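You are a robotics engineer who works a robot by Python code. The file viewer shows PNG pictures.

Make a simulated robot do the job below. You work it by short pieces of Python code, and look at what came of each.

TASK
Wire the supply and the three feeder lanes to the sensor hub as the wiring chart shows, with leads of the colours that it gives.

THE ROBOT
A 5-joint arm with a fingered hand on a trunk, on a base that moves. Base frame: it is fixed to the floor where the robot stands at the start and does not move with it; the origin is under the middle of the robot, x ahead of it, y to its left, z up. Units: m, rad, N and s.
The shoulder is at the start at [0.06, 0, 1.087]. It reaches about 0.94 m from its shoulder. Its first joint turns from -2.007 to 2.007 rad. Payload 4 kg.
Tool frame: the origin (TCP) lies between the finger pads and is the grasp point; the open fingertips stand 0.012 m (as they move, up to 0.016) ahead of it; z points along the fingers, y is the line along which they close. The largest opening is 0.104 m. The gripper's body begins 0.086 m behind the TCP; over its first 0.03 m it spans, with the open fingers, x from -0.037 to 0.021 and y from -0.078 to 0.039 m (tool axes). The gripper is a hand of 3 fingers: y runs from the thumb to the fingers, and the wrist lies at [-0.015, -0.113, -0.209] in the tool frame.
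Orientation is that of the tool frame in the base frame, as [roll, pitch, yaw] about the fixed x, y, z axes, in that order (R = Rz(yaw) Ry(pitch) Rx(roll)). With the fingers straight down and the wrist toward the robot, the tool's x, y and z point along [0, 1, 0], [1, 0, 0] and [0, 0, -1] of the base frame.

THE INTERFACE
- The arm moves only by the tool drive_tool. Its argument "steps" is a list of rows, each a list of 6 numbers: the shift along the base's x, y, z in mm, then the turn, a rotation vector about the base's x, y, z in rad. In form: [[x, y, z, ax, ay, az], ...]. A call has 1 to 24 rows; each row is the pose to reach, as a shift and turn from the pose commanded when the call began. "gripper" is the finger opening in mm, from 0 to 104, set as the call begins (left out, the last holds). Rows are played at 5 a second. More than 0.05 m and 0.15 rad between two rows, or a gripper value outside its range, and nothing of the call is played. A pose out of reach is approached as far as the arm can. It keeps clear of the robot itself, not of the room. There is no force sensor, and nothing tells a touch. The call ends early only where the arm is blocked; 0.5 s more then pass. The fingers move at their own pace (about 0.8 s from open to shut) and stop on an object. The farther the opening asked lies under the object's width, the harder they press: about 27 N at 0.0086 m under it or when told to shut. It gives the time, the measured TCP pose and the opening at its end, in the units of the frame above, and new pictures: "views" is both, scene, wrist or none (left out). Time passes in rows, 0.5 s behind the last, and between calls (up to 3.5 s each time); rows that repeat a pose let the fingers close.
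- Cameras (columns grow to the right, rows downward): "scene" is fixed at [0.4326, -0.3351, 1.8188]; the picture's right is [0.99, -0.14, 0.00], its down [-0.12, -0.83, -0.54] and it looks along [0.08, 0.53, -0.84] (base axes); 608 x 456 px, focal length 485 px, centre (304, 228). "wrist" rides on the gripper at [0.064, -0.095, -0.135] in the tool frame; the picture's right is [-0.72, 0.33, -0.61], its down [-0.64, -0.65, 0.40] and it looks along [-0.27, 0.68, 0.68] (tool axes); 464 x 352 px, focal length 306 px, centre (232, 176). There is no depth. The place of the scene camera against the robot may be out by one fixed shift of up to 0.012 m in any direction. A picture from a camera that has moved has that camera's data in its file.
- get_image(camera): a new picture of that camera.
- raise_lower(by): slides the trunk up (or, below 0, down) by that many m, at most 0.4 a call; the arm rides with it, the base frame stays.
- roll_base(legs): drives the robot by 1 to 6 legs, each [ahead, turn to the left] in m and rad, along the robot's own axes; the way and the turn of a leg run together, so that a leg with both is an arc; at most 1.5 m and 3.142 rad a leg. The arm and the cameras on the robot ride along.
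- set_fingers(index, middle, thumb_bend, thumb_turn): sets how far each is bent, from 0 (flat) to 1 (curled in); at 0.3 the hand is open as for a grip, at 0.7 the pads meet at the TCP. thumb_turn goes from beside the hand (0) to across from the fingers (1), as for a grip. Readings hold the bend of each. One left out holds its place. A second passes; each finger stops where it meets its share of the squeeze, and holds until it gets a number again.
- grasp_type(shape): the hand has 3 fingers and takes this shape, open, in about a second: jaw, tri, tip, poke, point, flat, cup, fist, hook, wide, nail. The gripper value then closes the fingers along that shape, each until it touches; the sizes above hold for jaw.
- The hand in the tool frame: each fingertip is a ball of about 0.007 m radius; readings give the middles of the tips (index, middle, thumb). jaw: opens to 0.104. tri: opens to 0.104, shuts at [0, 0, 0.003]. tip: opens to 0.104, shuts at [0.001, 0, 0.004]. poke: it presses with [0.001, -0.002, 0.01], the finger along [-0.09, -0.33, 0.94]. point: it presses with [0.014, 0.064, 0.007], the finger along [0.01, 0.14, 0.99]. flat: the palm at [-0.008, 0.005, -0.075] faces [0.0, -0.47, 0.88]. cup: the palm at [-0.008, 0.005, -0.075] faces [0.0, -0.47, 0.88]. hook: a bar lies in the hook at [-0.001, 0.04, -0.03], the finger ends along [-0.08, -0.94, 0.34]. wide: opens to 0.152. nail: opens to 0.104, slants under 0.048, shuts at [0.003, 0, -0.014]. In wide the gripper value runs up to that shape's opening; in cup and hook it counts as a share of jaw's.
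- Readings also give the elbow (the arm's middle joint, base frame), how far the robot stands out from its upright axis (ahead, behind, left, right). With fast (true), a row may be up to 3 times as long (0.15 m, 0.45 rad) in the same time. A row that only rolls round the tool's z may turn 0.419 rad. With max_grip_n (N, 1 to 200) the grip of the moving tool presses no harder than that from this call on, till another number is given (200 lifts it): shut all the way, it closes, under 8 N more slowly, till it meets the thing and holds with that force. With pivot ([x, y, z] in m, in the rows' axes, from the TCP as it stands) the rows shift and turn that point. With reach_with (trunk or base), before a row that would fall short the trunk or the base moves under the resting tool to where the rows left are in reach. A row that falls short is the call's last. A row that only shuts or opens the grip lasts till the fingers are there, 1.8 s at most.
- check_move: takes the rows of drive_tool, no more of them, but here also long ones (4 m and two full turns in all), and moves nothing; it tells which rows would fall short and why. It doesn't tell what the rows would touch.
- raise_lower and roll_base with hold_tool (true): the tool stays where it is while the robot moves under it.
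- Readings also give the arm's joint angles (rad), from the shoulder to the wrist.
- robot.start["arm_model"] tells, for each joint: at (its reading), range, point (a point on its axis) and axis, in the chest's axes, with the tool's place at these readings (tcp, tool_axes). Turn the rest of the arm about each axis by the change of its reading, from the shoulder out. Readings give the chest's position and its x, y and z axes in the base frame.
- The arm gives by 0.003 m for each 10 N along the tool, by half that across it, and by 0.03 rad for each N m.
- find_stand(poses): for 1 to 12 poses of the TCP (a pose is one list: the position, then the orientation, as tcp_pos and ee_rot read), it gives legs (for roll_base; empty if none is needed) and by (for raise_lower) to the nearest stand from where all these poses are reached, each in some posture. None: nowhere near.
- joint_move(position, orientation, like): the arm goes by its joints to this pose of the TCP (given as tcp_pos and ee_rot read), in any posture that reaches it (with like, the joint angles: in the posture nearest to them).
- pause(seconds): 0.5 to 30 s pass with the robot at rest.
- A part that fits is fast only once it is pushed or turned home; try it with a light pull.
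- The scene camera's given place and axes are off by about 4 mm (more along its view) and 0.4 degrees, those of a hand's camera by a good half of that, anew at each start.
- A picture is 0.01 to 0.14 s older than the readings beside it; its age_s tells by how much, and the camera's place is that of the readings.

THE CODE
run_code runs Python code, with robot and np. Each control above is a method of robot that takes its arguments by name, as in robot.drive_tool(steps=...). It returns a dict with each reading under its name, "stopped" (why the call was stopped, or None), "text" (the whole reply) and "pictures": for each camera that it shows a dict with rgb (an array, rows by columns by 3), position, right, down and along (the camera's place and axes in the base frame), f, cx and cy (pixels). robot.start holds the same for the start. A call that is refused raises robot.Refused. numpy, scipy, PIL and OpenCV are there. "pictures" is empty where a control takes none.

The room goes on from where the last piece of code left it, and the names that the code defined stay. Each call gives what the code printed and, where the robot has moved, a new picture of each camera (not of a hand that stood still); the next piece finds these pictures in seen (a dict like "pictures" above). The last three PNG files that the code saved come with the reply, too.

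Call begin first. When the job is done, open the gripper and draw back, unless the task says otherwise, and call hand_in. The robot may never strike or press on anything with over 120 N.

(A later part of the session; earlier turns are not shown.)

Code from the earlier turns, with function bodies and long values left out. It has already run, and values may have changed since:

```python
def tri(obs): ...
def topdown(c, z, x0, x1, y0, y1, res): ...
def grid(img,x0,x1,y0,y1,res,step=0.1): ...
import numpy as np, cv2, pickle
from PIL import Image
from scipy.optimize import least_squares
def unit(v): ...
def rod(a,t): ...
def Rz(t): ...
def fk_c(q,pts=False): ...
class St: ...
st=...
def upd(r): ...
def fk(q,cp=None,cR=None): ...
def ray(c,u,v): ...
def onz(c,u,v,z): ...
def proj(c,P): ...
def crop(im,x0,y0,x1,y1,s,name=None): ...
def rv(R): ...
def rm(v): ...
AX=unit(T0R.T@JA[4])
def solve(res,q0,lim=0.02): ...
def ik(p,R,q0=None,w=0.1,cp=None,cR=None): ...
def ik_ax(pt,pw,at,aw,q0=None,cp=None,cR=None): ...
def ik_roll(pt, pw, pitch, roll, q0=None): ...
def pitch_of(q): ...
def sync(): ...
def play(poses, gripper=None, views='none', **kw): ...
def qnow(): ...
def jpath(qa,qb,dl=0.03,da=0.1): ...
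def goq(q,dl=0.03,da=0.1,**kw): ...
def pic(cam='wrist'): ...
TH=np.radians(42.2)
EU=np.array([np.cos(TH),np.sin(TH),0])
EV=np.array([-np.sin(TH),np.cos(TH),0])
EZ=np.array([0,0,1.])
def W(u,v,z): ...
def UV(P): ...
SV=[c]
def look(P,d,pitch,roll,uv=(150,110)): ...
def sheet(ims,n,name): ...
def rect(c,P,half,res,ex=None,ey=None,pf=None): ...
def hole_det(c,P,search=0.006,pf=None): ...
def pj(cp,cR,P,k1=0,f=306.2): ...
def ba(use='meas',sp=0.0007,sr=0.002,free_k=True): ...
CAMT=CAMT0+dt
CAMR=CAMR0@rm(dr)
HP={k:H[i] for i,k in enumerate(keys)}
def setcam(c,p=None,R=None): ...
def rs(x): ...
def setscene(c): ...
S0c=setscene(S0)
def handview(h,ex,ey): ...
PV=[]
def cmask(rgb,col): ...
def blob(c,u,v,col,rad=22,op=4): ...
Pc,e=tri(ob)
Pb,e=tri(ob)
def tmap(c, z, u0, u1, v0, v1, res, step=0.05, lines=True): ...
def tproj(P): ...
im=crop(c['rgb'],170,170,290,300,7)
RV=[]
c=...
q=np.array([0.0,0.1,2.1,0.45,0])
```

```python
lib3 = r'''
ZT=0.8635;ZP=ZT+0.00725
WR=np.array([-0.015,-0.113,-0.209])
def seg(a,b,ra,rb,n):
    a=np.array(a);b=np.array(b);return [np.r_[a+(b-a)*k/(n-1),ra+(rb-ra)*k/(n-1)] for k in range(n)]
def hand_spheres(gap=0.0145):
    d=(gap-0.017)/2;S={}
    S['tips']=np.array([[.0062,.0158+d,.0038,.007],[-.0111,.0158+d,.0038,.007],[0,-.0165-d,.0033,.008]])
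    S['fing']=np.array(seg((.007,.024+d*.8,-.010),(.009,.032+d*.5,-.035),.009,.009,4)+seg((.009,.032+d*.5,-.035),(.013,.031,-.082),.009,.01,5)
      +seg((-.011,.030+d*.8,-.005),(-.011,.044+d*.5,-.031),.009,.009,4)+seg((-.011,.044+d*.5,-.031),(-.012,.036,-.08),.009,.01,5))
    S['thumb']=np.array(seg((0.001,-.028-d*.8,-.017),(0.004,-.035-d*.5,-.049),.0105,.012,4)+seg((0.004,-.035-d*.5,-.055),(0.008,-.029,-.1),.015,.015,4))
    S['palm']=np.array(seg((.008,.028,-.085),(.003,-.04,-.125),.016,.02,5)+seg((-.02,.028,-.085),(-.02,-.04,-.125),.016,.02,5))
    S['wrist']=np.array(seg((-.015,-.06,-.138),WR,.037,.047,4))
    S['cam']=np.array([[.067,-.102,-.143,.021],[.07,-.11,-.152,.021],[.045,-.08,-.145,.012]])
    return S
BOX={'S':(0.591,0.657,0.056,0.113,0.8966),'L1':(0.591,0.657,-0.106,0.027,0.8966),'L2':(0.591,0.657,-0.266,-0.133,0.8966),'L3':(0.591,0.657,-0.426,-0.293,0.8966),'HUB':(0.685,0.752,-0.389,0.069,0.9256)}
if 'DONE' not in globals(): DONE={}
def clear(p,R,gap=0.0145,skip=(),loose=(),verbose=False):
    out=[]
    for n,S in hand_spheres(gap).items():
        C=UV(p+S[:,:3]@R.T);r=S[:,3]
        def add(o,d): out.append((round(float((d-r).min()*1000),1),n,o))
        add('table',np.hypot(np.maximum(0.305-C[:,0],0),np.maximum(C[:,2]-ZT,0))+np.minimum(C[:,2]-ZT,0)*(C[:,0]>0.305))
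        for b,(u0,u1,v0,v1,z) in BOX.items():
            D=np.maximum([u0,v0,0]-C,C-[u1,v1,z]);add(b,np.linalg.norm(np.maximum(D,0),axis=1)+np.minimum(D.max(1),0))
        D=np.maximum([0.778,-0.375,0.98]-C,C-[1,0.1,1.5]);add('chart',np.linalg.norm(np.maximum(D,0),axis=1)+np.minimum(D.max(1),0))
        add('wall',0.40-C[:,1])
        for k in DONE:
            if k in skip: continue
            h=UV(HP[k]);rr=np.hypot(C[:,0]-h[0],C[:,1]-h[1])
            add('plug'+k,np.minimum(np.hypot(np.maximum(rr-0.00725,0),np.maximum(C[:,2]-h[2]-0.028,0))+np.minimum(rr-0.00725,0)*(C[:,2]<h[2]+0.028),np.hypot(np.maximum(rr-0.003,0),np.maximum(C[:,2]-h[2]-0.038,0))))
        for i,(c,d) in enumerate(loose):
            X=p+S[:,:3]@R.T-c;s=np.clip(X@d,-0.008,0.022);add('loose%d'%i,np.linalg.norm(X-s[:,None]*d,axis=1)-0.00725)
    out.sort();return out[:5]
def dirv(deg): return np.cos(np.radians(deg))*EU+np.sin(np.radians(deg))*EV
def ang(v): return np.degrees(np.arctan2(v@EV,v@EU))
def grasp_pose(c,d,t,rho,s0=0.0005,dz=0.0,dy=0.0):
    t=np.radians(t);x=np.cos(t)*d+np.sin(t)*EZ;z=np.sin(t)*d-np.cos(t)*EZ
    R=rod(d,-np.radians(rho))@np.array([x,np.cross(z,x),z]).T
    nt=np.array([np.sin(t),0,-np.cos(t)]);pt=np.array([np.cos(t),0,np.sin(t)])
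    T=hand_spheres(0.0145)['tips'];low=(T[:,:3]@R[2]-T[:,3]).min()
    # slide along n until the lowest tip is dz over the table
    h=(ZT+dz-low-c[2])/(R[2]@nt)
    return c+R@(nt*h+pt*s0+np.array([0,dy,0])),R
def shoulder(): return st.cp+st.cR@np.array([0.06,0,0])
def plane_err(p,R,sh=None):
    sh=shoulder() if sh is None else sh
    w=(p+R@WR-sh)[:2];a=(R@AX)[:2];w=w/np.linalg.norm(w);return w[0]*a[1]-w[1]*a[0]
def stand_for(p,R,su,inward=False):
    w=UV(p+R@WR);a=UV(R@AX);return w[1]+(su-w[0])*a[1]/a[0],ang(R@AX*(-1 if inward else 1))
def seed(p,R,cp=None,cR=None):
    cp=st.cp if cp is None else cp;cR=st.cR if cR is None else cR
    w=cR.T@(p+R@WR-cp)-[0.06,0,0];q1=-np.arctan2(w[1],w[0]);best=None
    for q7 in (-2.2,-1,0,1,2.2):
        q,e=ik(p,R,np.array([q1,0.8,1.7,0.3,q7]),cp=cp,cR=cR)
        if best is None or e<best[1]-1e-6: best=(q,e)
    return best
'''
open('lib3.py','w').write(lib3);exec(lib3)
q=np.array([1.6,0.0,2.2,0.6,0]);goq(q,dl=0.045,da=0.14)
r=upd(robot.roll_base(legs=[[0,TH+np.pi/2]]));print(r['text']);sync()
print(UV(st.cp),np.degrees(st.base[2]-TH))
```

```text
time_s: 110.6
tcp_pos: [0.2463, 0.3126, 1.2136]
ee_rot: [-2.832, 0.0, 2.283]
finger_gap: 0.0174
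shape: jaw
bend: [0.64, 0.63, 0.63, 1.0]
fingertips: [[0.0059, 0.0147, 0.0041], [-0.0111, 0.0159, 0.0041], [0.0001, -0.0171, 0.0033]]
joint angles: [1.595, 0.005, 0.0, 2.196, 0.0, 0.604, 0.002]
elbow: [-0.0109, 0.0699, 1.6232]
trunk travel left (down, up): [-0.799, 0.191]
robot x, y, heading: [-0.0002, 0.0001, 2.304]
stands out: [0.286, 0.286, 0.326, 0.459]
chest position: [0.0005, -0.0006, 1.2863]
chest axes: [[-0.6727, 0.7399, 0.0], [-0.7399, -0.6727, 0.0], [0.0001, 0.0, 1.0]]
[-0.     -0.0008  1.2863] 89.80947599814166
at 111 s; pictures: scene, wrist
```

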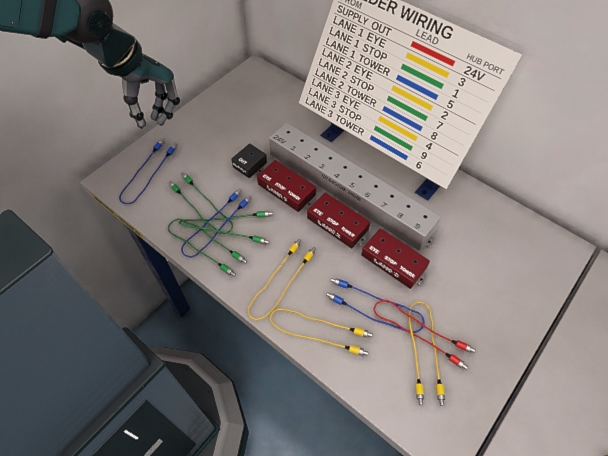

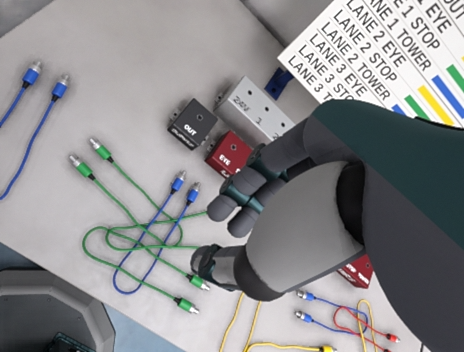

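```python
lib4 = r'''
def cmask(rgb,col):
    a=rgb.astype(np.float32);R,G,B=a[...,0],a[...,1],a[...,2];m=a.max(-1)+20
    return {'y':(np.minimum(R,G)-B)/m,'g':(G-np.maximum(R,B))/m,'b':(B-np.maximum(R,G))/m,'r':(R-np.maximum(G,B))/m}[col]
_th=np.linspace(0,2*np.pi,28,endpoint=False)
PARTS={'body':[(-0.010,0.0062),(-0.009,0.00725),(0.010,0.00725)],'nut':[(0.010,0.007),(0.018,0.007)],'pin':[(0.018,0.0039),(0.0275,0.0039),(0.0285,0.003)],'rel':[(-0.0195,0.0027),(-0.010,0.0043)]}
def hull(c,P,d,part):
    a=unit(np.cross(d,P-c['position']));b=np.cross(d,a)
    pts=np.concatenate([P+s*d+r*(np.cos(_th)[:,None]*a+np.sin(_th)[:,None]*b) for s,r in PARTS[part]])
    uv=proj(c,pts);i=cv2.convexHull(uv.astype(np.float32),returnPoints=False)[:,0];return uv[i]
def sdist(Hh,X):
    e=np.roll(Hh,-1,0)-Hh;n=np.c_[e[:,1],-e[:,0]];L=np.linalg.norm(n,axis=1);k=L>1e-6;n=n[k]/L[k,None];Hh=Hh[k]
    if ((Hh.mean(0)-Hh)*n).sum(1).mean()>0: n=-n
    return (X@n.T-(Hh*n).sum(1)).max(1)
def sg(x,s=0.45): return 1/(1+np.exp(np.clip(x/s,-30,30)))
def body_mask(c,P,d,X,grow=0):
    m=sg(sdist(hull(c,P,d,'body'),X)-grow);o=c['position']
    if (o-P)@d>0.010: m=m*(1-sg(sdist(hull(c,P,d,'nut'),X)+grow))
    if (o-P)@d<-0.010: m=m*(1-sg(sdist(hull(c,P,d,'rel'),X)+grow))
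    return m
def draw(c,P,d,half=45,s=6,extra=()):
    uv=proj(c,P+0.006*d);h,w=c['rgb'].shape[:2];x0=int(np.clip(uv[0]-half,0,w-2*half));y0=int(np.clip(uv[1]-half,0,h-2*half))
    im=crop(c['rgb'],x0,y0,x0+2*half,y0+2*half,s)
    for part in PARTS: cv2.polylines(im,[(((hull(c,P,d,part)-[x0,y0])*s-0.5)*8).astype(np.int32)],True,(255,0,255),1,cv2.LINE_AA,3)
    for E in extra: cv2.polylines(im,[(((proj(c,E)-[x0,y0])*s-0.5)*8).astype(np.int32)],True,(0,255,255),1,cv2.LINE_AA,3)
    return im
def fit_table(c,P,a,col,free_z=False):
    cs=c if isinstance(c,list) else [c]
    P=np.array(P,float);P[2]=P[2] if free_z else ZP
    # coarse: blob centre
    c=cs[0];m=cmask(rect(c,P,0.025,0.0005),col);b=(m>0.2).astype(np.uint8)
    b=cv2.morphologyEx(b,cv2.MORPH_OPEN,cv2.getStructuringElement(cv2.MORPH_ELLIPSE,(19,19)))
    n,L,S,Ce=cv2.connectedComponentsWithStats(b)
    if n>1:
        i=1+np.argmin(np.linalg.norm(Ce[1:]-50,axis=1));P=P+(Ce[i][0]-50)*0.0005*EU+(Ce[i][1]-50)*0.0005*EV
    x=np.array([0,0,a,0,0,0.0])
    def pose(x): return P+x[0]*1e-3*EU+x[1]*1e-3*EV+x[4]*1e-3*EZ,unit(dirv(x[2])+EZ*np.tan(np.radians(x[5])))
    for it in range(3):
        dat=[]
        for c in cs:
            h,w=c['rgb'].shape[:2];G=np.stack(np.meshgrid(np.arange(w)+.5,np.arange(h)+.5),-1).reshape(-1,2)
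            Pp,d=pose(x);k=np.linalg.norm(G-proj(c,Pp),axis=1)<45;G=G[k];M=cmask(c['rgb'],col).ravel()[k]
            k=(sdist(hull(c,Pp,d,'body'),G)<(5 if it==0 else 3));G=G[k];M=M[k]
            lev=np.percentile(M,80);dat.append((c,G,np.clip(M/lev,0,1)))
        def res(x):
            Pp,d=pose(x);return np.concatenate([body_mask(c,Pp,d,G,x[3])-M for c,G,M in dat]+[[x[3]*2,x[4]*(0.01 if free_z else 100),x[5]*(0.01 if free_z else 100)]])
        s=least_squares(res,x,diff_step=None,x_scale=[1,1,3,1,1,3],loss='soft_l1',f_scale=0.2);x=s.x
    Pp,d=pose(x);return Pp,d,np.sqrt(np.mean(s.fun**2)),x[3]
def hand_mask():
    HM=np.zeros((352,464),np.uint8)
    cv2.fillPoly(HM,[np.array([(464,110),(420,116),(360,93),(320,93),(298,114),(248,135),(215,175),(200,205),(205,235),(182,252),(186,285),(235,300),(260,308),(300,295),(365,268),(390,320),(420,352),(464,352)])],1);return HM
HMASK=hand_mask()
def see_holes(c,search=0.005,thr=0.88):
    ob=[]
    for k,P in HP.items():
        if k in DONE: continue
        if (P-c['position'])@c['along']<0.05: continue
        uv=proj(c,P)
        if not(9<uv[0]<455 and 9<uv[1]<343) or HMASK[int(uv[1]),int(uv[0])]: continue
        d,s=hole_det(c,P,search)
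        if s>thr: ob.append((k,d,s))
    return ob
def reloc(cs,apply=True,sp=0.0015,sz=0.001,sr=0.002,sy=0.003):
    # one rigid correction of the tracked pose (about the last TCP)
    ob=[(c,see_holes(c)) for c in cs];o=st.Cp.copy()
    def mv(x,p,R): return o+x[:3]+rm(x[3:6])@(p-o),rm(x[3:6])@R
    def res(x):
        out=[x[:3]/[sp,sp,sz],x[3:6]/[sr,sr,sy]]
        for i,(c,l) in enumerate(ob):
            e=x[6+6*i:12+6*i];p,R=mv(x,c['Cp'],c['CR']);p=p+e[:3];R=rm(e[3:])@R;out.append(e/([0.00025]*3+[0.0012]*3))
            for k,d,s in l: out.append((pj(p+R@CAMT,R@CAMR,HP[k])-d)/0.08)
        return np.concatenate(out)
    s=least_squares(res,np.zeros(6+6*len(cs)),x_scale=1e-3,loss='soft_l1',f_scale=2);x=s.x
    print('reloc holes',[[k for k,_,_ in l] for c,l in ob],'shift UV',UV(x[:3])*1000,'rot',x[3:6]*1000,'cost %.1f'%s.cost)
    for i,c in enumerate(cs):
        c['Cp'],c['CR']=mv(x,c['Cp'],c['CR']);e=x[6+6*i:12+6*i];setcam(c,c['Cp']+e[:3],rm(e[3:])@c['CR'])
    if apply:
        st.Cp,st.CR=mv(x,st.Cp,st.CR)
    return x
def wp(wait=0.0):
    if wait: upd(robot.pause(seconds=wait))
    return setcam(pic())
def sp_(): return setscene(pic('scene'))
'''
open('lib4.py','w').write(lib4);exec(lib4)
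ims=[]
for c in [PV[1],SV[4],SV[5],SV[11]]:
    P,d,e,g=fit_table(c,Pb,103,'b');print(UV(P),ang(d),e,g);ims.append(draw(c,P,d,40,4))
P,d,e,g=fit_table([PV[1],SV[4],SV[5],SV[11]],Pb,103,'b',True);print(UV(P),UV(d),ang(d),e,g)
P,d,e,g=fit_table([PV[0],SV[3],SV[2],SV[10]],Pc,9,'y',True);print(UV(P),UV(d),ang(d),e,g)
sheet(ims,4,'a.png')
Pa,da,_,_=fit_table(PV[1],Pb,103,'b');P2,d2,_,_=fit_table(PV[1],W(0.468,-0.32,ZP),97,'b');print(UV(P2),ang(d2))
p,R=grasp_pose(Pa,da,32,10);print(UV(p),stand_for(p,R,0),clear(p,R,0.026,loose=[(P2,d2)]))
```

```text
[ 0.5042 -0.3071  0.8708] 108.32887450499231 0.08985058465404483 0.20455176906839037
[ 0.5051 -0.3071  0.8708] 108.23168366282853 0.1055557568481399 0.18873397674799988
[ 0.5049 -0.3074  0.8708] 108.07380335455096 0.1054116536437273 0.18663358406626177
[ 0.504  -0.3065  0.8708] 108.1502581277935 0.09163899070135548 0.1644263707909453
[ 0.5046 -0.3075  0.8678] [-0.3126  0.9499  0.0001] 108.2147151693913 0.10097148502212007 0.28877250839741925
[ 0.503  -0.1654  0.867 ] [0.9914 0.1258 0.0354] 7.231863966604874 0.1270862037570251 0.026804475201037778
[ 0.4677 -0.3216  0.8708] 98.65732185512624
[ 0.503  -0.307   0.8769] (np.float64(-0.9401838896887715), np.float64(49.121984506706546)) [(-1.5, 'thumb', 'loose0'), (-1.0, 'tips', 'table'), (1.7, 'tips', 'loose0'), (8.7, 'fing', 'table'), (12.2, 'thumb', 'table')]
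at 111 s; pictures: a.png
```

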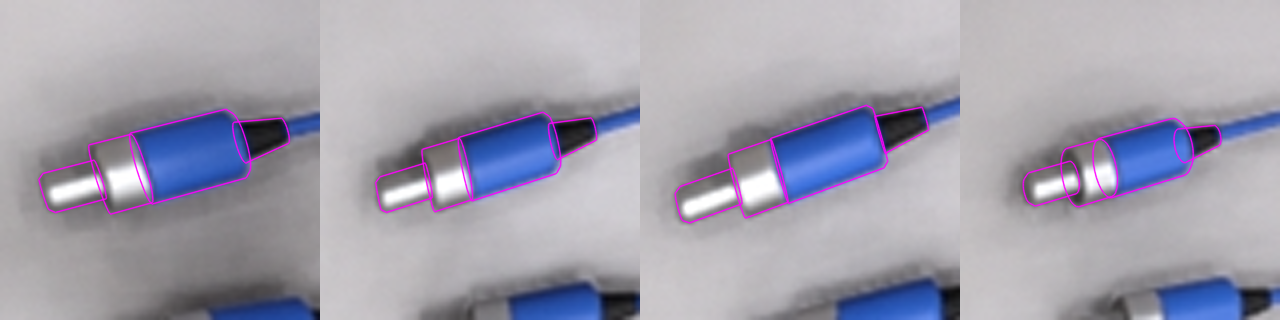

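```python
def front(c,u,v0,v1):
    im=rect(c,W(u,(v0+v1)/2,0.88),((v1-v0)/2,0.03),0.0002,-EV,-EZ).copy()
    for z in np.arange(0.855,0.905,0.005):
        y=int(round((0.91-z)/0.0002));cv2.line(im,(0,y),(30,y),(0,255,255),1);cv2.putText(im,f'{z:.3f}',(32,y+4),0,0.4,(255,255,255),1)
    return im
sheet([front(SV[10],0.591,-0.28,-0.16),front(SV[11],0.591,-0.40,-0.28),front(SV[9],0.591,-0.1,0.02),front(PV[1],0.591,-0.44,-0.32)],2,'a.png')
for cs,P,a,col in [([SV[2],SV[0],SV[8],SV[9],PV[4],SV[1]],W(0.515,0.015,ZP),0,'b'),([SV[2],SV[1],SV[7],SV[9],SV[0]],W(0.525,-0.04,ZP),-45,'g'),([PV[0],SV[3],SV[2],SV[10],S0c],Pc,8,'y')]:
    cs=[c for c in cs if 25<proj(c,P)[0]<240 and 20<proj(c,P)[1]<335 or c is S0c]
    P,d,e,g=fit_table(cs,P,a,col,True);print(len(cs),UV(P),UV(d),e,g)
```

```text
5 [0.5192 0.0091 0.8673] [ 0.9968  0.079  -0.0084] 0.12359682720940175 0.43302247033058155
4 [ 0.5256 -0.0436  0.8664] [ 0.6898 -0.7194  0.0817] 0.1077048663483251 0.1416296556241827
5 [ 0.503  -0.1654  0.8669] [0.9909 0.1264 0.0451] 0.13108628533726016 0.08355061824588995
at 111 s; pictures: a.png
```

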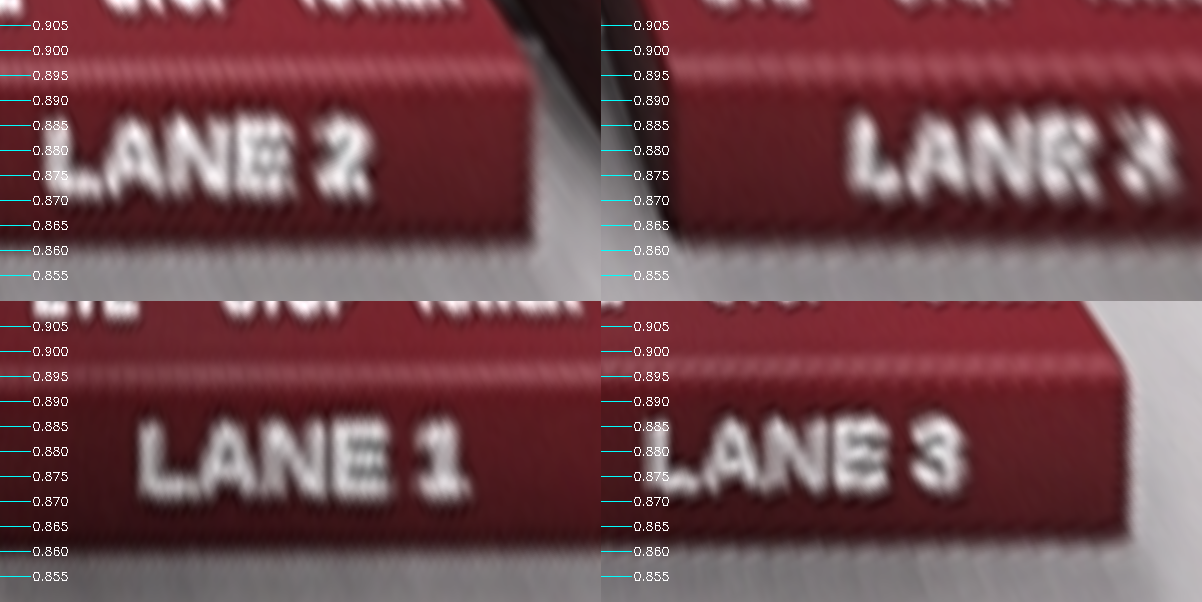

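```python
lib5 = r'''
ZT=0.860;ZP=ZT+0.00725
OFF=np.array([0.0003,0,-0.0010])
def resync():
    q,_=ik(st.p,st.R);st.Cp=st.p-OFF;st.CR=fk(q)[1]
def shuttle(vs,heading=90,us=0.0):
    # bring the shoulder to V=vs by a straight run along the bench
    legs=[];b=UV(st.cp);h=np.degrees(st.base[2]-TH)
    tv=vs-0.06*np.sin(np.radians(heading));assert tv<0.04
    dv=tv-b[1];du=us-b[0]
    if abs(dv)>0.004:
        g=90-np.degrees(np.arctan(np.clip(du/dv,-0.1,0.1))) if abs(du)>0.012 else 90
        if abs(g-h)>0.7: legs.append([0,float(np.radians(g-h))]);h=g
        legs.append([float(dv/np.sin(np.radians(h))),0])
    if abs(heading-h)>2.5: legs.append([0,float(np.radians(heading-h))])
    if legs:
        r=upd(robot.roll_base(legs=legs));resync()
    print('shoulder',UV(shoulder()),'heading %.1f'%np.degrees(st.base[2]-TH))
def look(P,d,pitch,roll,uv=(150,110)):
    pt=CAMT+CAMR@unit([(uv[0]-232)/306.2,(uv[1]-176)/306.2,1])*d
    w=st.cR.T@(P-shoulder())
    return ik_roll(pt,P,pitch,roll,np.array([-np.arctan2(w[1],w[0]),0.7,1.8,0.2,roll]))
def path_clear(qa,qb,gap=0.03,**kw):
    return min(clear(p,R,gap,**kw)[0] for p,R in jpath(qa,qb,0.02,0.1))
def safe_goq(q,margin=15,**kw):
    m=path_clear(qnow(),q)
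    assert m[0]>margin,m
    return goq(q,**kw)
def snap(p,R,w=0.03):
    # nearest pose the arm can take, same TCP
    q,e=seed(p,R);q,e=ik(p,R,q,w=w);return q,e
def line(p1,R1,dl=0.01,da=0.05,pt=np.zeros(3)):
    p0,R0=st.Cp,st.CR;w=rv(R1@R0.T);n=int(max(np.ceil(np.linalg.norm(p1-p0)/dl),np.ceil(np.linalg.norm(w)/da),1));P=[];q=qnow()
    for k in range(1,n+1):
        R=rm(w*k/n)@R0;x=(p0+R0@pt)*(1-k/n)+(p1+R1@pt)*k/n
        q,e=ik(x-R@pt,R,q,w=0.01);assert e<0.002,(e,q);R=fk(q)[1];P.append((x-R@pt,R))
    return P
def solve_grasp(c,d,t0=32,r0=10,wt=1.0,**kw):
    def res(x):
        p,R=grasp_pose(c,d,x[0],x[1],**kw);return [plane_err(p,R)*1e4,(x[0]-t0)*wt,(x[1]-r0)*1.0]
    x=least_squares(res,[t0,r0]).x;p,R=grasp_pose(c,d,*x,**kw);return p,R,x
def preview(c,d,**kw):
    p,R,x=solve_grasp(c,d,**kw);side=np.cross(EZ,d)
    q,e=snap(p-0.02*d+0.035*side+0.06*EZ,R);return q
'''
open('lib5.py','w').write(lib5);exec(lib5)
P2,d2,_,_=fit_table(PV[1],W(0.468,-0.32,ZP),97,'b');Pa,da,_,_=fit_table(PV[1],Pb,103,'b')
p,R=grasp_pose(P2,d2,32,10);vs,rr=stand_for(p,R,0);print(vs,rr,clear(p,R,0.026,loose=[(Pa,da)]))
shuttle(vs)
q,e=look(W(0.68,-0.33,0.91),0.30,0.6,0.0);print(q,e,UV(fk(q)[0]));safe_goq(q,gripper=26);c1=wp(0.5);reloc([c1]);print(st.err)
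q=preview(P2,d2);print(q,UV(fk(q)[0]));safe_goq(q);c2=wp(0.5)
P,d,e,g=fit_table(c2,P2,ang(d2),'b');print(UV(P),ang(d),e,g,UV(P2),ang(d2),st.err)
Image.fromarray(draw(c2,P,d)).save('a.png')
```

```text
-0.7494104967033167 39.41218307405357 [(-1.0, 'tips', 'table'), (1.9, 'fing', 'loose0'), (7.0, 'tips', 'loose0'), (8.7, 'fing', 'table'), (12.2, 'thumb', 'table')]
shoulder [ 0.0021 -0.7423  1.2862] heading 90.2
[1.1522 0.9819 1.4098 0.15   0.    ] 1.7325114227669335e-08 [ 0.6117 -0.4498  0.996 ]
reloc holes [['H7', 'H8', 'H9', '2T', '3E', '3S', '3T']] shift UV [-0.8784  1.6368 -0.9849] rot [-0.3064 -1.0678 -0.2256] cost 6.1
[-1.5666 -0.117  -2.353   5.0717 -2.527   1.0368]
[ 0.8971  1.0366  1.962  -0.8296  0.6705] [ 0.4349 -0.347   0.9335]
[ 0.4676 -0.3207  0.8672] 102.39355179483526 0.32078419984901146 -0.8242526001968494 [ 0.4677 -0.3223  0.8673] 98.61907281604336 [-0.2469  1.8234 -1.6876  1.5664 -0.2441 -0.6238]
at 122 s; pictures: scene, wrist, a.png
```

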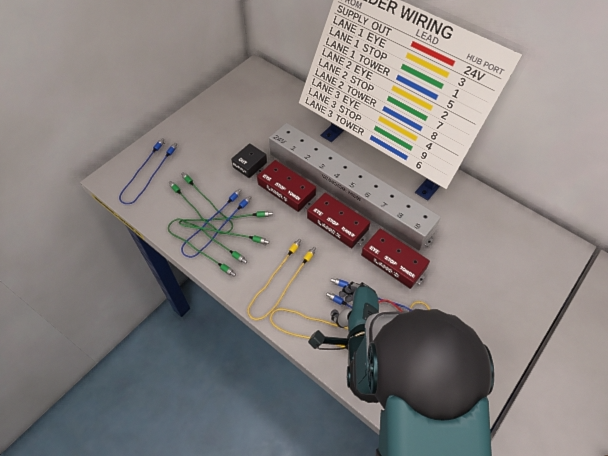

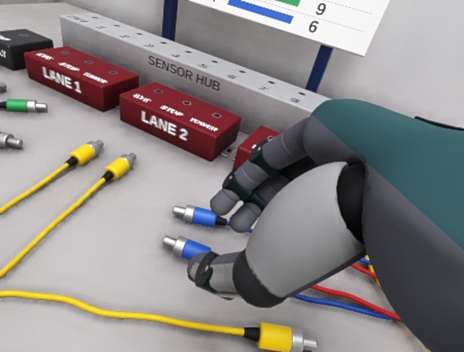

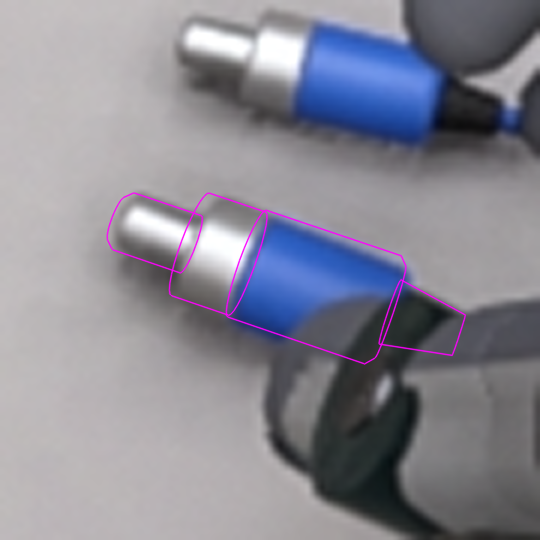

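```python
def preview(c,d,**kw):
    p,R,x=solve_grasp(c,d,**kw);side=np.cross(EZ,d)
    q,e=snap(p-0.055*d+0.025*side+0.04*EZ,R);return q
q=preview(P2,d2);print(q,UV(fk(q)[0]));safe_goq(q);c2=wp(0.5)
P,d,e,g=fit_table(c2,P2,ang(d2),'b');print(UV(P),ang(d),e,g,UV(P2),ang(d2),st.err)
Po,do,e,g=fit_table(c2,Pa,ang(da),'b');print(UV(Po),ang(do),UV(Pa),ang(da))
Image.fromarray(draw(c2,P,d)).save('a.png')
p,R,x=solve_grasp(P,d);print(x,seed(p,R),clear(p,R,0.026,loose=[(Po,do)]))
```

```text
[ 0.9575  1.0853  1.9585 -0.8738  0.635 ] [ 0.45   -0.38    0.9135]
[ 0.4663 -0.3227  0.8673] 99.76700923549399 0.10717436106361529 0.40719556265076584 [ 0.4677 -0.3223  0.8673] 98.61907281604336 [ 0.5674  1.171  -0.289   2.5249  1.8413  0.7418]
[ 0.5034 -0.3079  0.8673] 109.75926807865464 [ 0.5047 -0.3076  0.8673] 108.34078276082748
[30.2925 10.7627] (array([ 0.896 ,  1.2344,  1.7112, -0.7744,  0.6443]), np.float64(2.092622921322502e-05)) [(-1.1, 'tips', 'table'), (2.3, 'fing', 'loose0'), (7.2, 'tips', 'loose0'), (9.7, 'fing', 'table'), (12.2, 'thumb', 'table')]
at 123 s; pictures: scene, wrist, a.png
```

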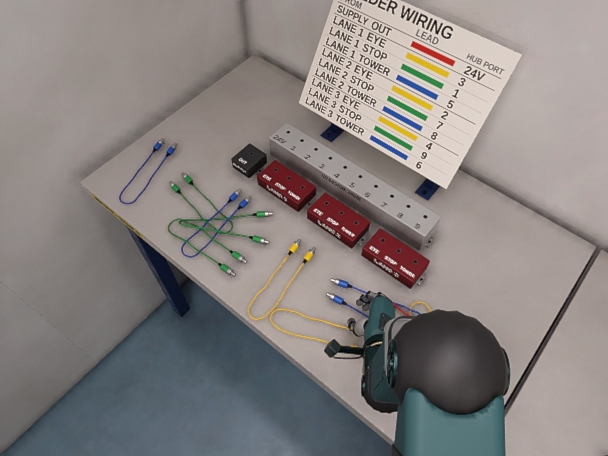

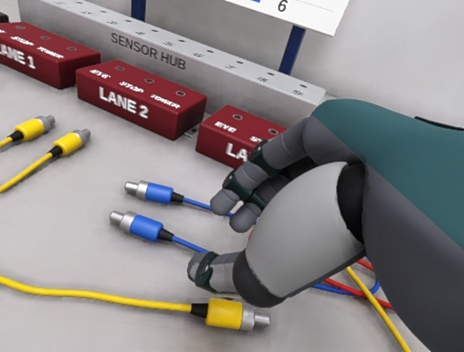

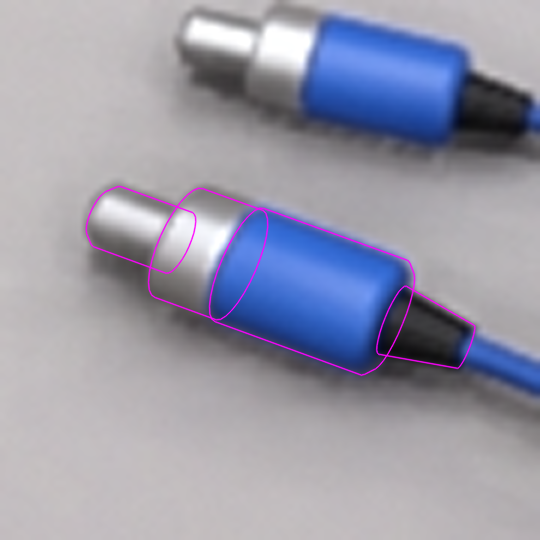

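```python
Pg=(P+P2)/2;dg=unit(d+d2)
p,R,x=solve_grasp(Pg,dg,dz=0.001);print(x)
q,e=snap(p+0.03*EZ,R);safe_goq(q,margin=10)
play(line(p,R,dl=0.006)+[(p,R)]);print(st.err)
g0=wp()
r=play([(p,R)]*5,gripper=0);print(st.gap,r['bend'],st.tips,st.err)
g1=wp()
P1=line(p+0.03*EZ,R,dl=0.006);r=play(P1+[P1[-1]]*2);print(st.gap,r['bend'],st.tips,st.err)
g2=wp()
sheet([crop(c['rgb'],150,170,290,300,4) for c in (g0,g1,g2)],3,'a.png')
```

```text
[30.8748 10.516 ]
[ 0.969   1.1439  1.6319  0.4734  4.6108 -0.2482]
0.0044 [0.71, 0.69, 0.67, 1.0] [[ 0.0043  0.0034  0.0026]
 [-0.0104  0.0084  0.0045]
 [ 0.0022 -0.008   0.001 ]] [-0.831   2.3439  3.3319  8.626   2.9934 -2.8138]
0.0 [0.72, 0.72, 0.75, 1.0] [[ 0.006  -0.0011  0.0021]
 [-0.0133 -0.001   0.0024]
 [-0.0016  0.0002  0.    ]] [ 1.869   0.6439 -0.3681 -0.056   3.7887 -2.2188]
at 129 s; pictures: scene, wrist, a.png
```

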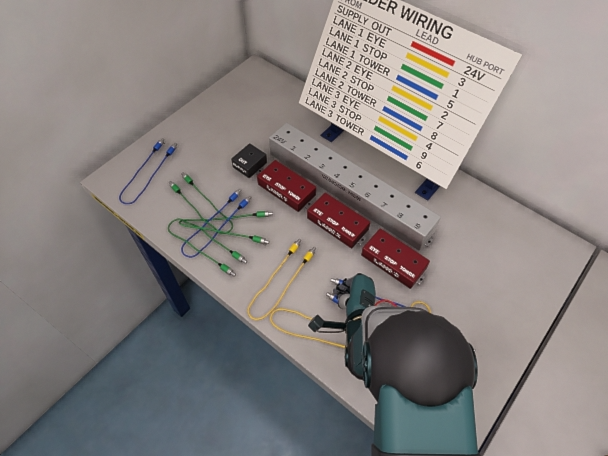

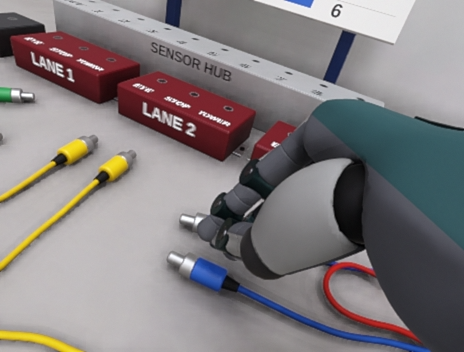

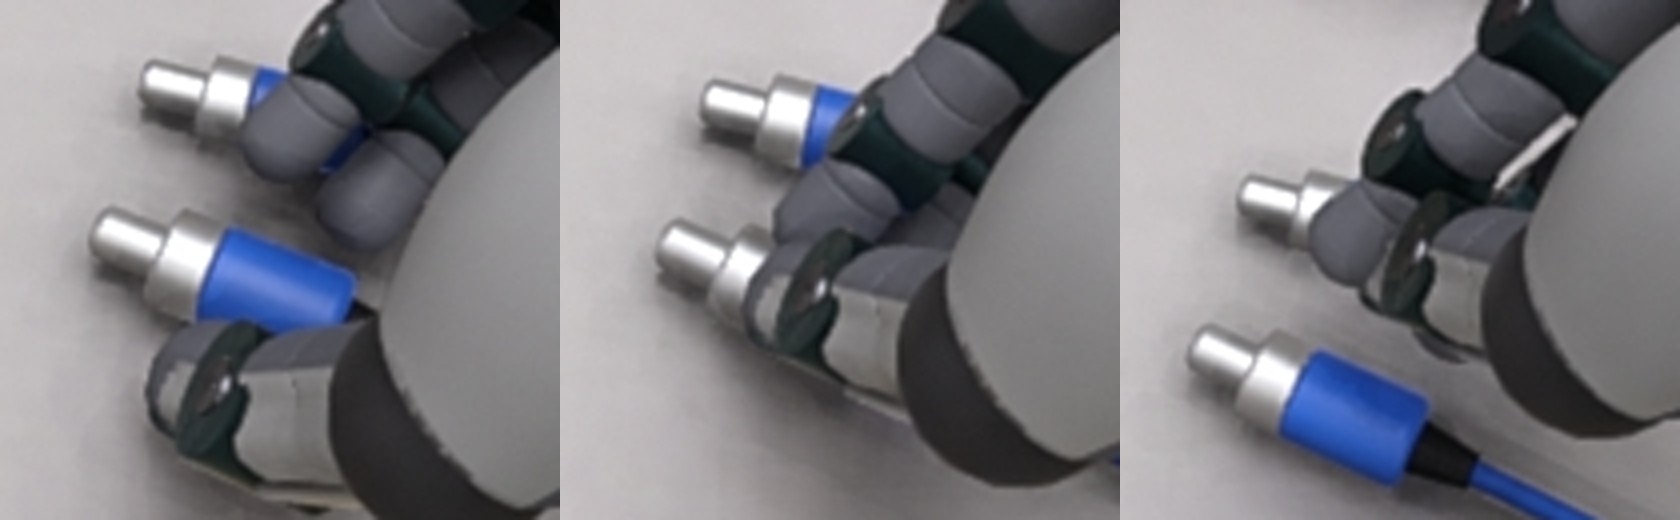

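```python
for c in (c2,g0,g1,g2):
    ob=see_holes(c,0.006,0.8);print([(k,np.round(d-proj(c,HP[k]),1)) for k,d,s in ob])
for c in (c2,g0,g2):
    P_,d_,e,g=fit_table(c,Pg,ang(dg),'b');print(UV(P_),ang(d_),e,g)
# image shift of far things between poses vs. prediction
def track(ca,cb,P,half=0.02):
    A=rect(ca,P,half,0.0005).astype(np.float32).mean(2);B=rect(cb,P,half+0.008,0.0005).astype(np.float32).mean(2)
    S=cv2.matchTemplate(B,A,cv2.TM_CCOEFF_NORMED);i,j=np.unravel_index(S.argmax(),S.shape)
    di=0.5*(S[i-1,j]-S[i+1,j])/(S[i-1,j]-2*S[i,j]+S[i+1,j]);dj=0.5*(S[i,j-1]-S[i,j+1])/(S[i,j-1]-2*S[i,j]+S[i,j+1])
    Pn=P+((j+dj-16)*EU+(i+di-16)*EV)*0.0005
    return np.round(proj(cb,Pn)-proj(cb,P),2),round(float(S.max()),2)
for c in (g0,g1,g2):
    print([track(c2,c,P_,h) for P_,h in [(W(0.503,-0.205,ZP),0.02),(W(0.503,-0.165,ZP),0.02),(W(0.605,-0.2,0.8966),0.015),(Po+0.022*do,0.008)]])
T=hand_spheres(0.026)['tips'];print((g0['Cp']+T[:,:3]@g0['CR'].T)[:,2]-ZP)
im=crop(g0['rgb'],160,180,290,290,8)
for P_ in T:
    uv=tproj(P_[:3]);rr=306.2*P_[3]/np.linalg.norm(P_[:3]-CAMT)
    cv2.circle(im,tuple(((uv-[160,180])*8).astype(int)),int(rr*8),(255,0,0),1)
for part in PARTS: cv2.polylines(im,[((hull(g0,Pg,dg,part)-[160,180])*8).astype(np.int32)],True,(255,0,255),1,cv2.LINE_AA)
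Image.fromarray(im).save('a.png')
```

```text
[('H2', array([-0.6,  0.9])), ('H3', array([-0.5,  0.9])), ('H4', array([-0.4,  0.9])), ('H5', array([-0.5,  0.8])), ('H6', array([-0.6,  0.7])), ('H7', array([-0.6,  0.6])), ('H8', array([-0.6,  0.5])), ('H9', array([-0.4,  0.4])), ('2S', array([-0.5,  0.7])), ('2T', array([-0.5,  0.8])), ('3E', array([-0.5,  0.7]))]
[('H9', array([-1.1,  0.7])), ('2S', array([-1. ,  1.8])), ('2T', array([-1. ,  1.7]))]
[]
[('H1', array([-1.8, -0.5])), ('H2', array([-1.8, -0.5])), ('H3', array([-1.3, -0.5])), ('H4', array([-1.4, -0.6])), ('H5', array([-1.1, -0.6])), ('H6', array([-1. , -0.7])), ('H7', array([-0.8, -0.8])), ('H8', array([-0.8, -1. ])), ('1T', array([-1.5, -0.2])), ('2E', array([-1.2, -0.4])), ('2S', array([-1.1, -0.3])), ('2T', array([-1. , -0.5]))]
[ 0.4663 -0.3227  0.8673] 99.7670089625177 0.1071743603303265 0.40719561311212604
[ 0.4669 -0.3217  0.8673] 103.21411523956439 0.2471524042396231 -0.9794276046502671
[ 0.4658 -0.322   0.8673] 96.80156729465467 0.10650407044781716 0.5806376860102329
[(array([0.18, 1.4 ]), 0.98), (array([0.43, 1.53]), 0.99), (array([-0.48,  1.2 ]), 0.96), (array([0.91, 1.73]), 0.97)]
[(array([0.58, 5.92]), 0.97), (array([0.8 , 6.28]), 0.98), (array([2.2 , 4.45]), 0.31), (array([1.09, 6.62]), 0.97)]
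[(array([-1.09, -1.11]), 0.97), (array([-0.93, -1.13]), 0.98), (array([-0.77, -1.34]), 0.96), (array([-1.99, -1.33]), 0.89)]
[0.0109 0.0022 0.0007]
at 129 s; pictures: a.png
```

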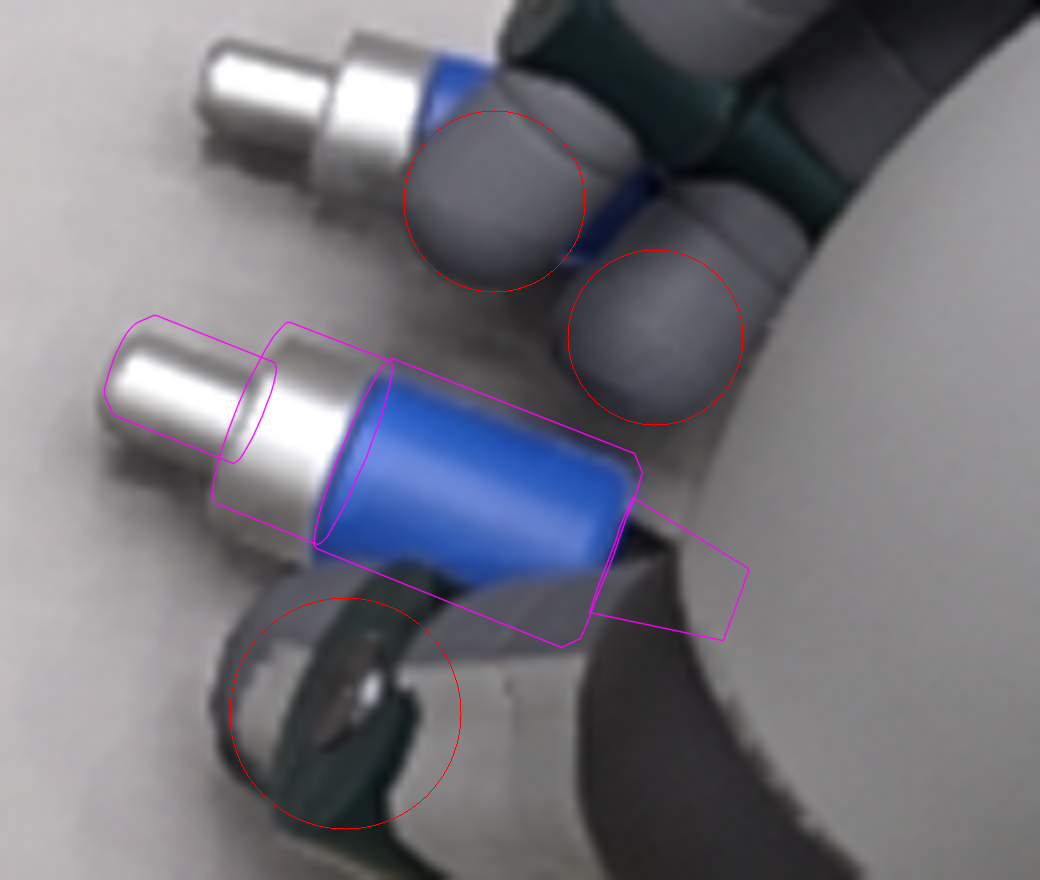

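```python
P1=line(st.Cp+0.05*EZ,st.CR,dl=0.02);play(P1)
ims=[];SH={}
for sh in ['nail','tip']:
    r=upd(robot.grasp_type(shape=sh));print(sh,r['bend'],st.tips.ravel())
    for g in [45,34,26,20,14,8]:
        r=play([(st.Cp,st.CR)]*4,gripper=g);print(g,st.gap,r['bend'],st.tips.ravel());SH[sh,g]=st.tips
        if g in(26,14): ims.append(crop(wp()['rgb'],150,100,350,310,2))
sheet(ims,4,'a.png')
```

```text
nail [0.34, 0.92, 0.33, 0.98] [ 0.0015  0.0519  0.0034 -0.0085 -0.0058 -0.0449 -0.0013 -0.0542  0.0028]
45 0.0442 [0.62, 0.93, 0.4, 1.0] [ 0.0009  0.0292 -0.014  -0.0089 -0.004  -0.0467  0.0004 -0.0301 -0.0151]
34 0.0343 [0.69, 0.93, 0.49, 1.0] [ 0.002   0.0241 -0.0145 -0.0089 -0.004  -0.0467  0.0022 -0.0248 -0.0145]
26 0.0263 [0.71, 0.93, 0.5, 1.0] [ 0.0011  0.0204 -0.0146 -0.0089 -0.004  -0.0467  0.0016 -0.021  -0.0151]
20 0.0198 [0.72, 0.93, 0.5, 1.0] [ 0.0021  0.017  -0.0137 -0.0081 -0.0033 -0.0474  0.0019 -0.0174 -0.0147]
14 0.0136 [0.73, 0.93, 0.5, 1.0] [ 0.0032  0.0137 -0.0131 -0.0081 -0.0033 -0.0474  0.0022 -0.0146 -0.0153]
8 0.0074 [0.74, 0.93, 0.5, 1.0] [ 0.0035  0.0112 -0.0125 -0.0081 -0.0033 -0.0474  0.0032 -0.0112 -0.0153]
tip [0.31, 0.93, 0.35, 0.98] [-0.0002  0.0578  0.002  -0.0081 -0.0033 -0.0474  0.0009 -0.0579  0.0021]
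45 0.0455 [0.52, 0.93, 0.53, 1.0] [ 0.0003  0.0298  0.0043 -0.0093 -0.004  -0.0472  0.0002 -0.0309  0.0023]
34 0.0324 [0.56, 0.93, 0.58, 1.0] [-0.0003  0.0245  0.004  -0.0093 -0.004  -0.0472 -0.0004 -0.0247  0.0027]
26 0.0259 [0.6, 0.93, 0.6, 1.0] [ 0.0005  0.0195  0.0041 -0.0093 -0.004  -0.0472  0.0004 -0.0211  0.0028]
20 0.018 [0.62, 0.93, 0.63, 1.0] [-0.0005  0.0165  0.0038 -0.0093 -0.004  -0.0472  0.0001 -0.0178  0.0032]
14 0.0126 [0.65, 0.93, 0.66, 1.0] [ 0.0012  0.0127  0.0039 -0.0093 -0.004  -0.0472  0.0006 -0.0134  0.0028]
8 0.0052 [0.65, 0.93, 0.67, 1.0] [ 0.0006  0.0105  0.0051 -0.0093 -0.004  -0.0472  0.0005 -0.0128  0.0034]
at 150 s; pictures: scene, wrist, a.png
```

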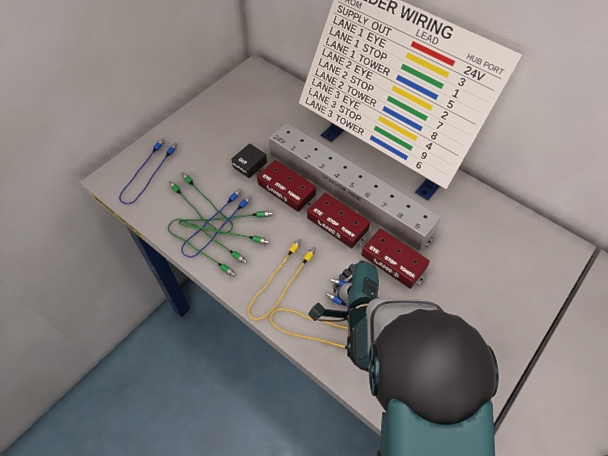

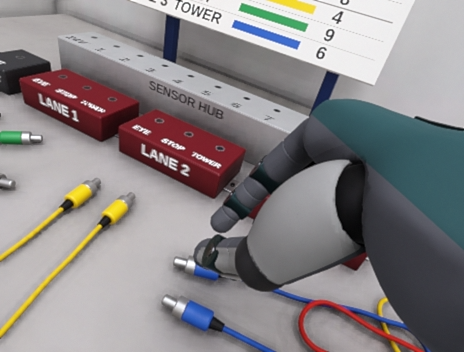

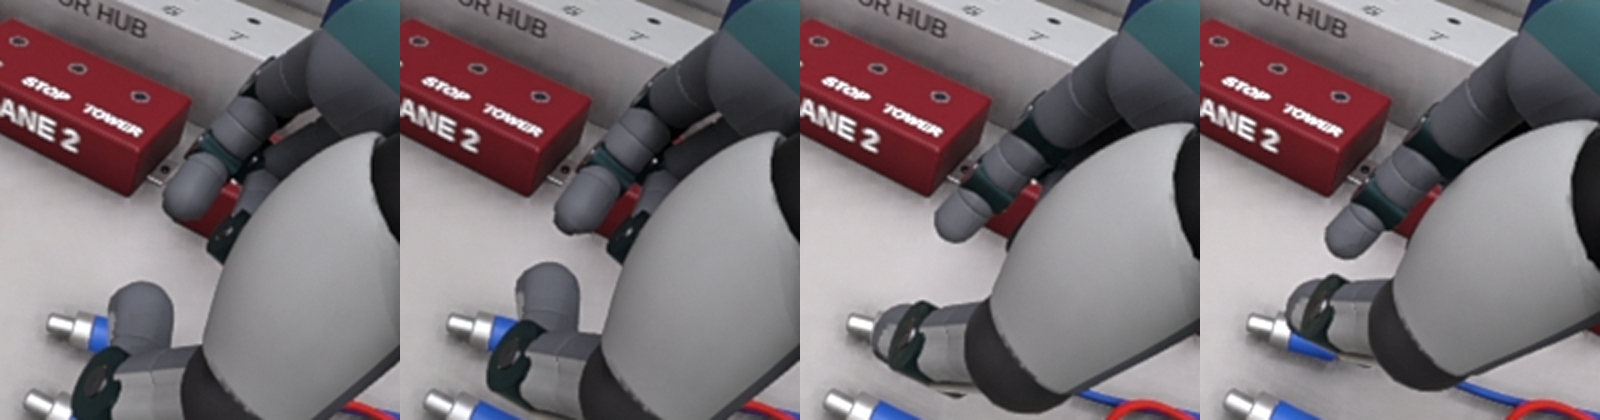

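```python
lib6 = r'''
PC=np.array([0.0005,-0.0003,0.0035])   # pinch centre, tool frame
def hand_spheres(gap=0.0145):
    d=(gap-0.017)/2;S={}
    S['tips']=np.array([[.0005,.0155+d,.004,.007],[0.0003,-.0163-d,.003,.0078]])
    S['fing']=np.array(seg((.002,.024+d*.8,-.010),(.006,.032+d*.5,-.035),.009,.009,4)+seg((.006,.032+d*.5,-.035),(.013,.031,-.082),.009,.01,5))
    S['mid']=np.array(seg((-.009,-.004,-.047),(-.011,.010,-.034),.007,.009,3)+seg((-.011,.010,-.034),(-.011,.034,-.031),.009,.009,4)+seg((-.011,.034,-.031),(-.012,.036,-.08),.009,.01,5))
    S['thumb']=np.array(seg((0.001,-.028-d*.8,-.017),(0.004,-.035-d*.5,-.049),.0105,.012,4)+seg((0.004,-.035-d*.5,-.055),(0.008,-.029,-.1),.015,.015,4))
    S['palm']=np.array(seg((.008,.028,-.085),(.003,-.04,-.125),.016,.02,5)+seg((-.02,.028,-.085),(-.02,-.04,-.125),.016,.02,5))
    S['wrist']=np.array(seg((-.015,-.06,-.138),WR,.037,.047,4))
    S['cam']=np.array([[.067,-.102,-.143,.021],[.07,-.11,-.152,.021],[.045,-.08,-.145,.012]])
    return S
def grasp_pose(c,d,t,rho,s0=0.002,dz=0.0,side=1):
    # side=1: thumb left of the plug's tip direction
    t=np.radians(t);x=(np.cos(t)*d+np.sin(t)*EZ)*side;z=np.sin(t)*d-np.cos(t)*EZ
    R=rod(d,-np.radians(rho)*side)@np.array([x,np.cross(z,x),z]).T
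    T=hand_spheres(0.0145)['tips'];low=((T[:,:3]-PC)@R[2]-T[:,3]).min()
    P=c+s0*d;P[2]=ZT+dz-low
    return P-R@PC,R
def solve_grasp(c,d,t0=42,r0=0,wt=0.5,**kw):
    def res(x):
        p,R=grasp_pose(c,d,x[0],x[1],**kw);return [plane_err(p,R)*1e4,(x[0]-t0)*wt,(x[1]-r0)*1.0]
    x=least_squares(res,[t0,r0]).x;p,R=grasp_pose(c,d,*x,**kw);return p,R,x
def zonly(c):
    return reloc([c],sp=0.001,sz=0.001,sr=0.001,sy=0.001)
'''
open('lib6.py','w').write(lib6);exec(lib6)
Pg,dg,_,_=fit_table(g2,Pg,ang(dg),'b');Pg=Pg+0.0012*EU
p,R=grasp_pose(Pg,dg,42,0);vs,rr=stand_for(p,R,0);print(vs,rr,clear(p,R,0.026,loose=[(Po,do)]))
q,e=snap(st.Cp+0.06*EZ,st.CR);goq(q,gripper=26)
shuttle(vs)
q,e=look(W(0.66,-0.33,0.91),0.30,0.7,0.0);print(q,e,UV(fk(q)[0]));safe_goq(q);c1=wp(0.5);reloc([c1]);print(st.err)
q=preview(Pg,dg);print(q,UV(fk(q)[0]));safe_goq(q);c2=wp(0.5)
P,d,e,g=fit_table(c2,Pg,ang(dg),'b');print(UV(P),ang(d),e,g,UV(Pg),ang(dg),st.err)
print([(k,np.round(d_-proj(c2,HP[k]),1)) for k,d_,s in see_holes(c2,0.006,0.8)])
p,R,x=solve_grasp(P,d);print(x,seed(p,R),clear(p,R,0.026,loose=[(Po,do)]))
```

```text
-0.9063127840766123 48.411105169638816 [(0.0, 'tips', 'table'), (1.8, 'fing', 'loose0'), (4.5, 'tips', 'loose0'), (9.6, 'fing', 'table'), (12.6, 'thumb', 'table')]
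shoulder [ 0.0038 -0.9078  1.286 ] heading 90.3
[0.9667 1.1717 1.0885 0.1815 0.    ] 2.6341204078554527e-08 [ 0.6086 -0.4649  0.9844]
reloc holes [['H6', 'H7', 'H8', 'H9', '2T', '3E', '3S', '3T']] shift UV [-0.8557  0.2371 -0.5181] rot [-0.7089 -0.168   0.1802] cost 4.5
[-0.7415  1.1384 -1.5281 -2.425  -1.4287  2.0131]
[ 0.765   1.2234  1.5178 -0.5372  0.9662] [ 0.449  -0.3802  0.9098]
[ 0.4663 -0.322   0.8673] 97.00462500094177 0.10219092730275142 0.3942693382148268 [ 0.467  -0.322   0.8673] 96.80156729465467 [ 1.3432  0.0476 -1.1009 -3.8386  1.7949 -0.7687]
[('H6', array([-0.4, -1.7])), ('H7', array([-0.2, -1.6])), ('H8', array([-0.2, -1.7])), ('H9', array([ 0. , -1.7])), ('2E', array([-0.6, -1.4])), ('2S', array([-0.9, -1.3])), ('2T', array([-0.4, -1.2])), ('3E', array([-0.2, -1.1])), ('3S', array([ 0.2, -1. ]))]
[42.0426 -0.0095] (array([ 0.7292,  1.4327,  1.1526, -0.3796,  0.9825]), np.float64(2.776631810220247e-05)) [(0.0, 'tips', 'table'), (2.2, 'fing', 'loose0'), (5.1, 'tips', 'loose0'), (9.6, 'fing', 'table'), (12.6, 'thumb', 'table')]
at 159 s; pictures: scene, wrist
```

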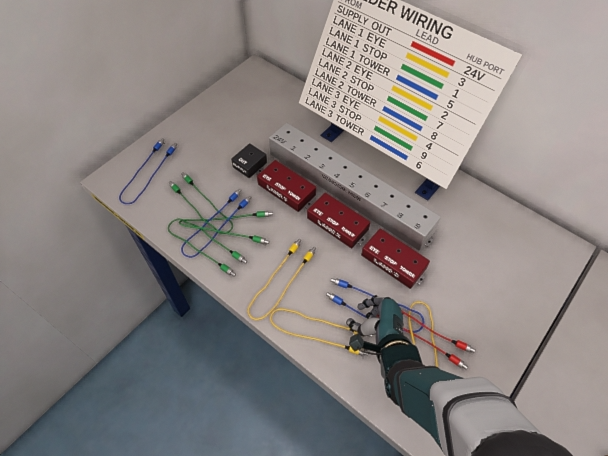

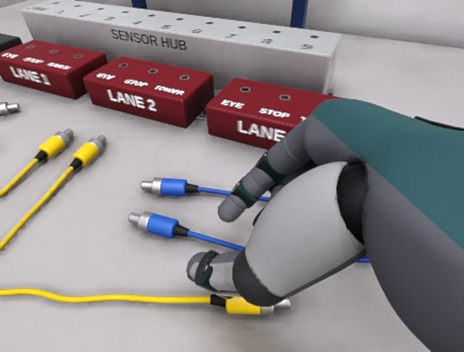

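```python
p,R,x=solve_grasp(P,d,dz=-0.0007)
q,e=snap(p+0.03*EZ,R);safe_goq(q,margin=10)
play(line(p,R,dl=0.006)+[(p,R)]*2);print(st.err)
g0=wp()
r=play([(p,R)]*8,gripper=0,max_grip_n=8);print(st.gap,r['bend'],st.tips.ravel(),st.err)
g1=wp()
P1=line(p+0.03*EZ,R,dl=0.006);r=play(P1+[P1[-1]]*2);print(st.gap,r['bend'],st.tips.ravel(),st.err)
g2=wp()
sheet([crop(c['rgb'],150,170,290,300,4) for c in (g0,g1,g2)],3,'a.png')
```

```text
[ 0.3593  2.2335  2.1755  3.4187 -2.647   1.6752]
0.008 [0.67, 0.99, 0.65, 1.0] [ 0.0013  0.0102  0.0035 -0.0087 -0.004  -0.0559  0.0012 -0.0146  0.0034] [-0.1407  2.6335  1.8755  2.2901 -1.6819  1.0147]
0.0065 [0.65, 0.99, 0.66, 1.0] [ 0.001   0.0099  0.0047 -0.0083 -0.0028 -0.0557  0.001  -0.0147  0.0038] [ 0.3593  1.4335 -0.9245 -0.7878 -3.2427  1.017 ]
at 165 s; pictures: scene, wrist, a.png
```

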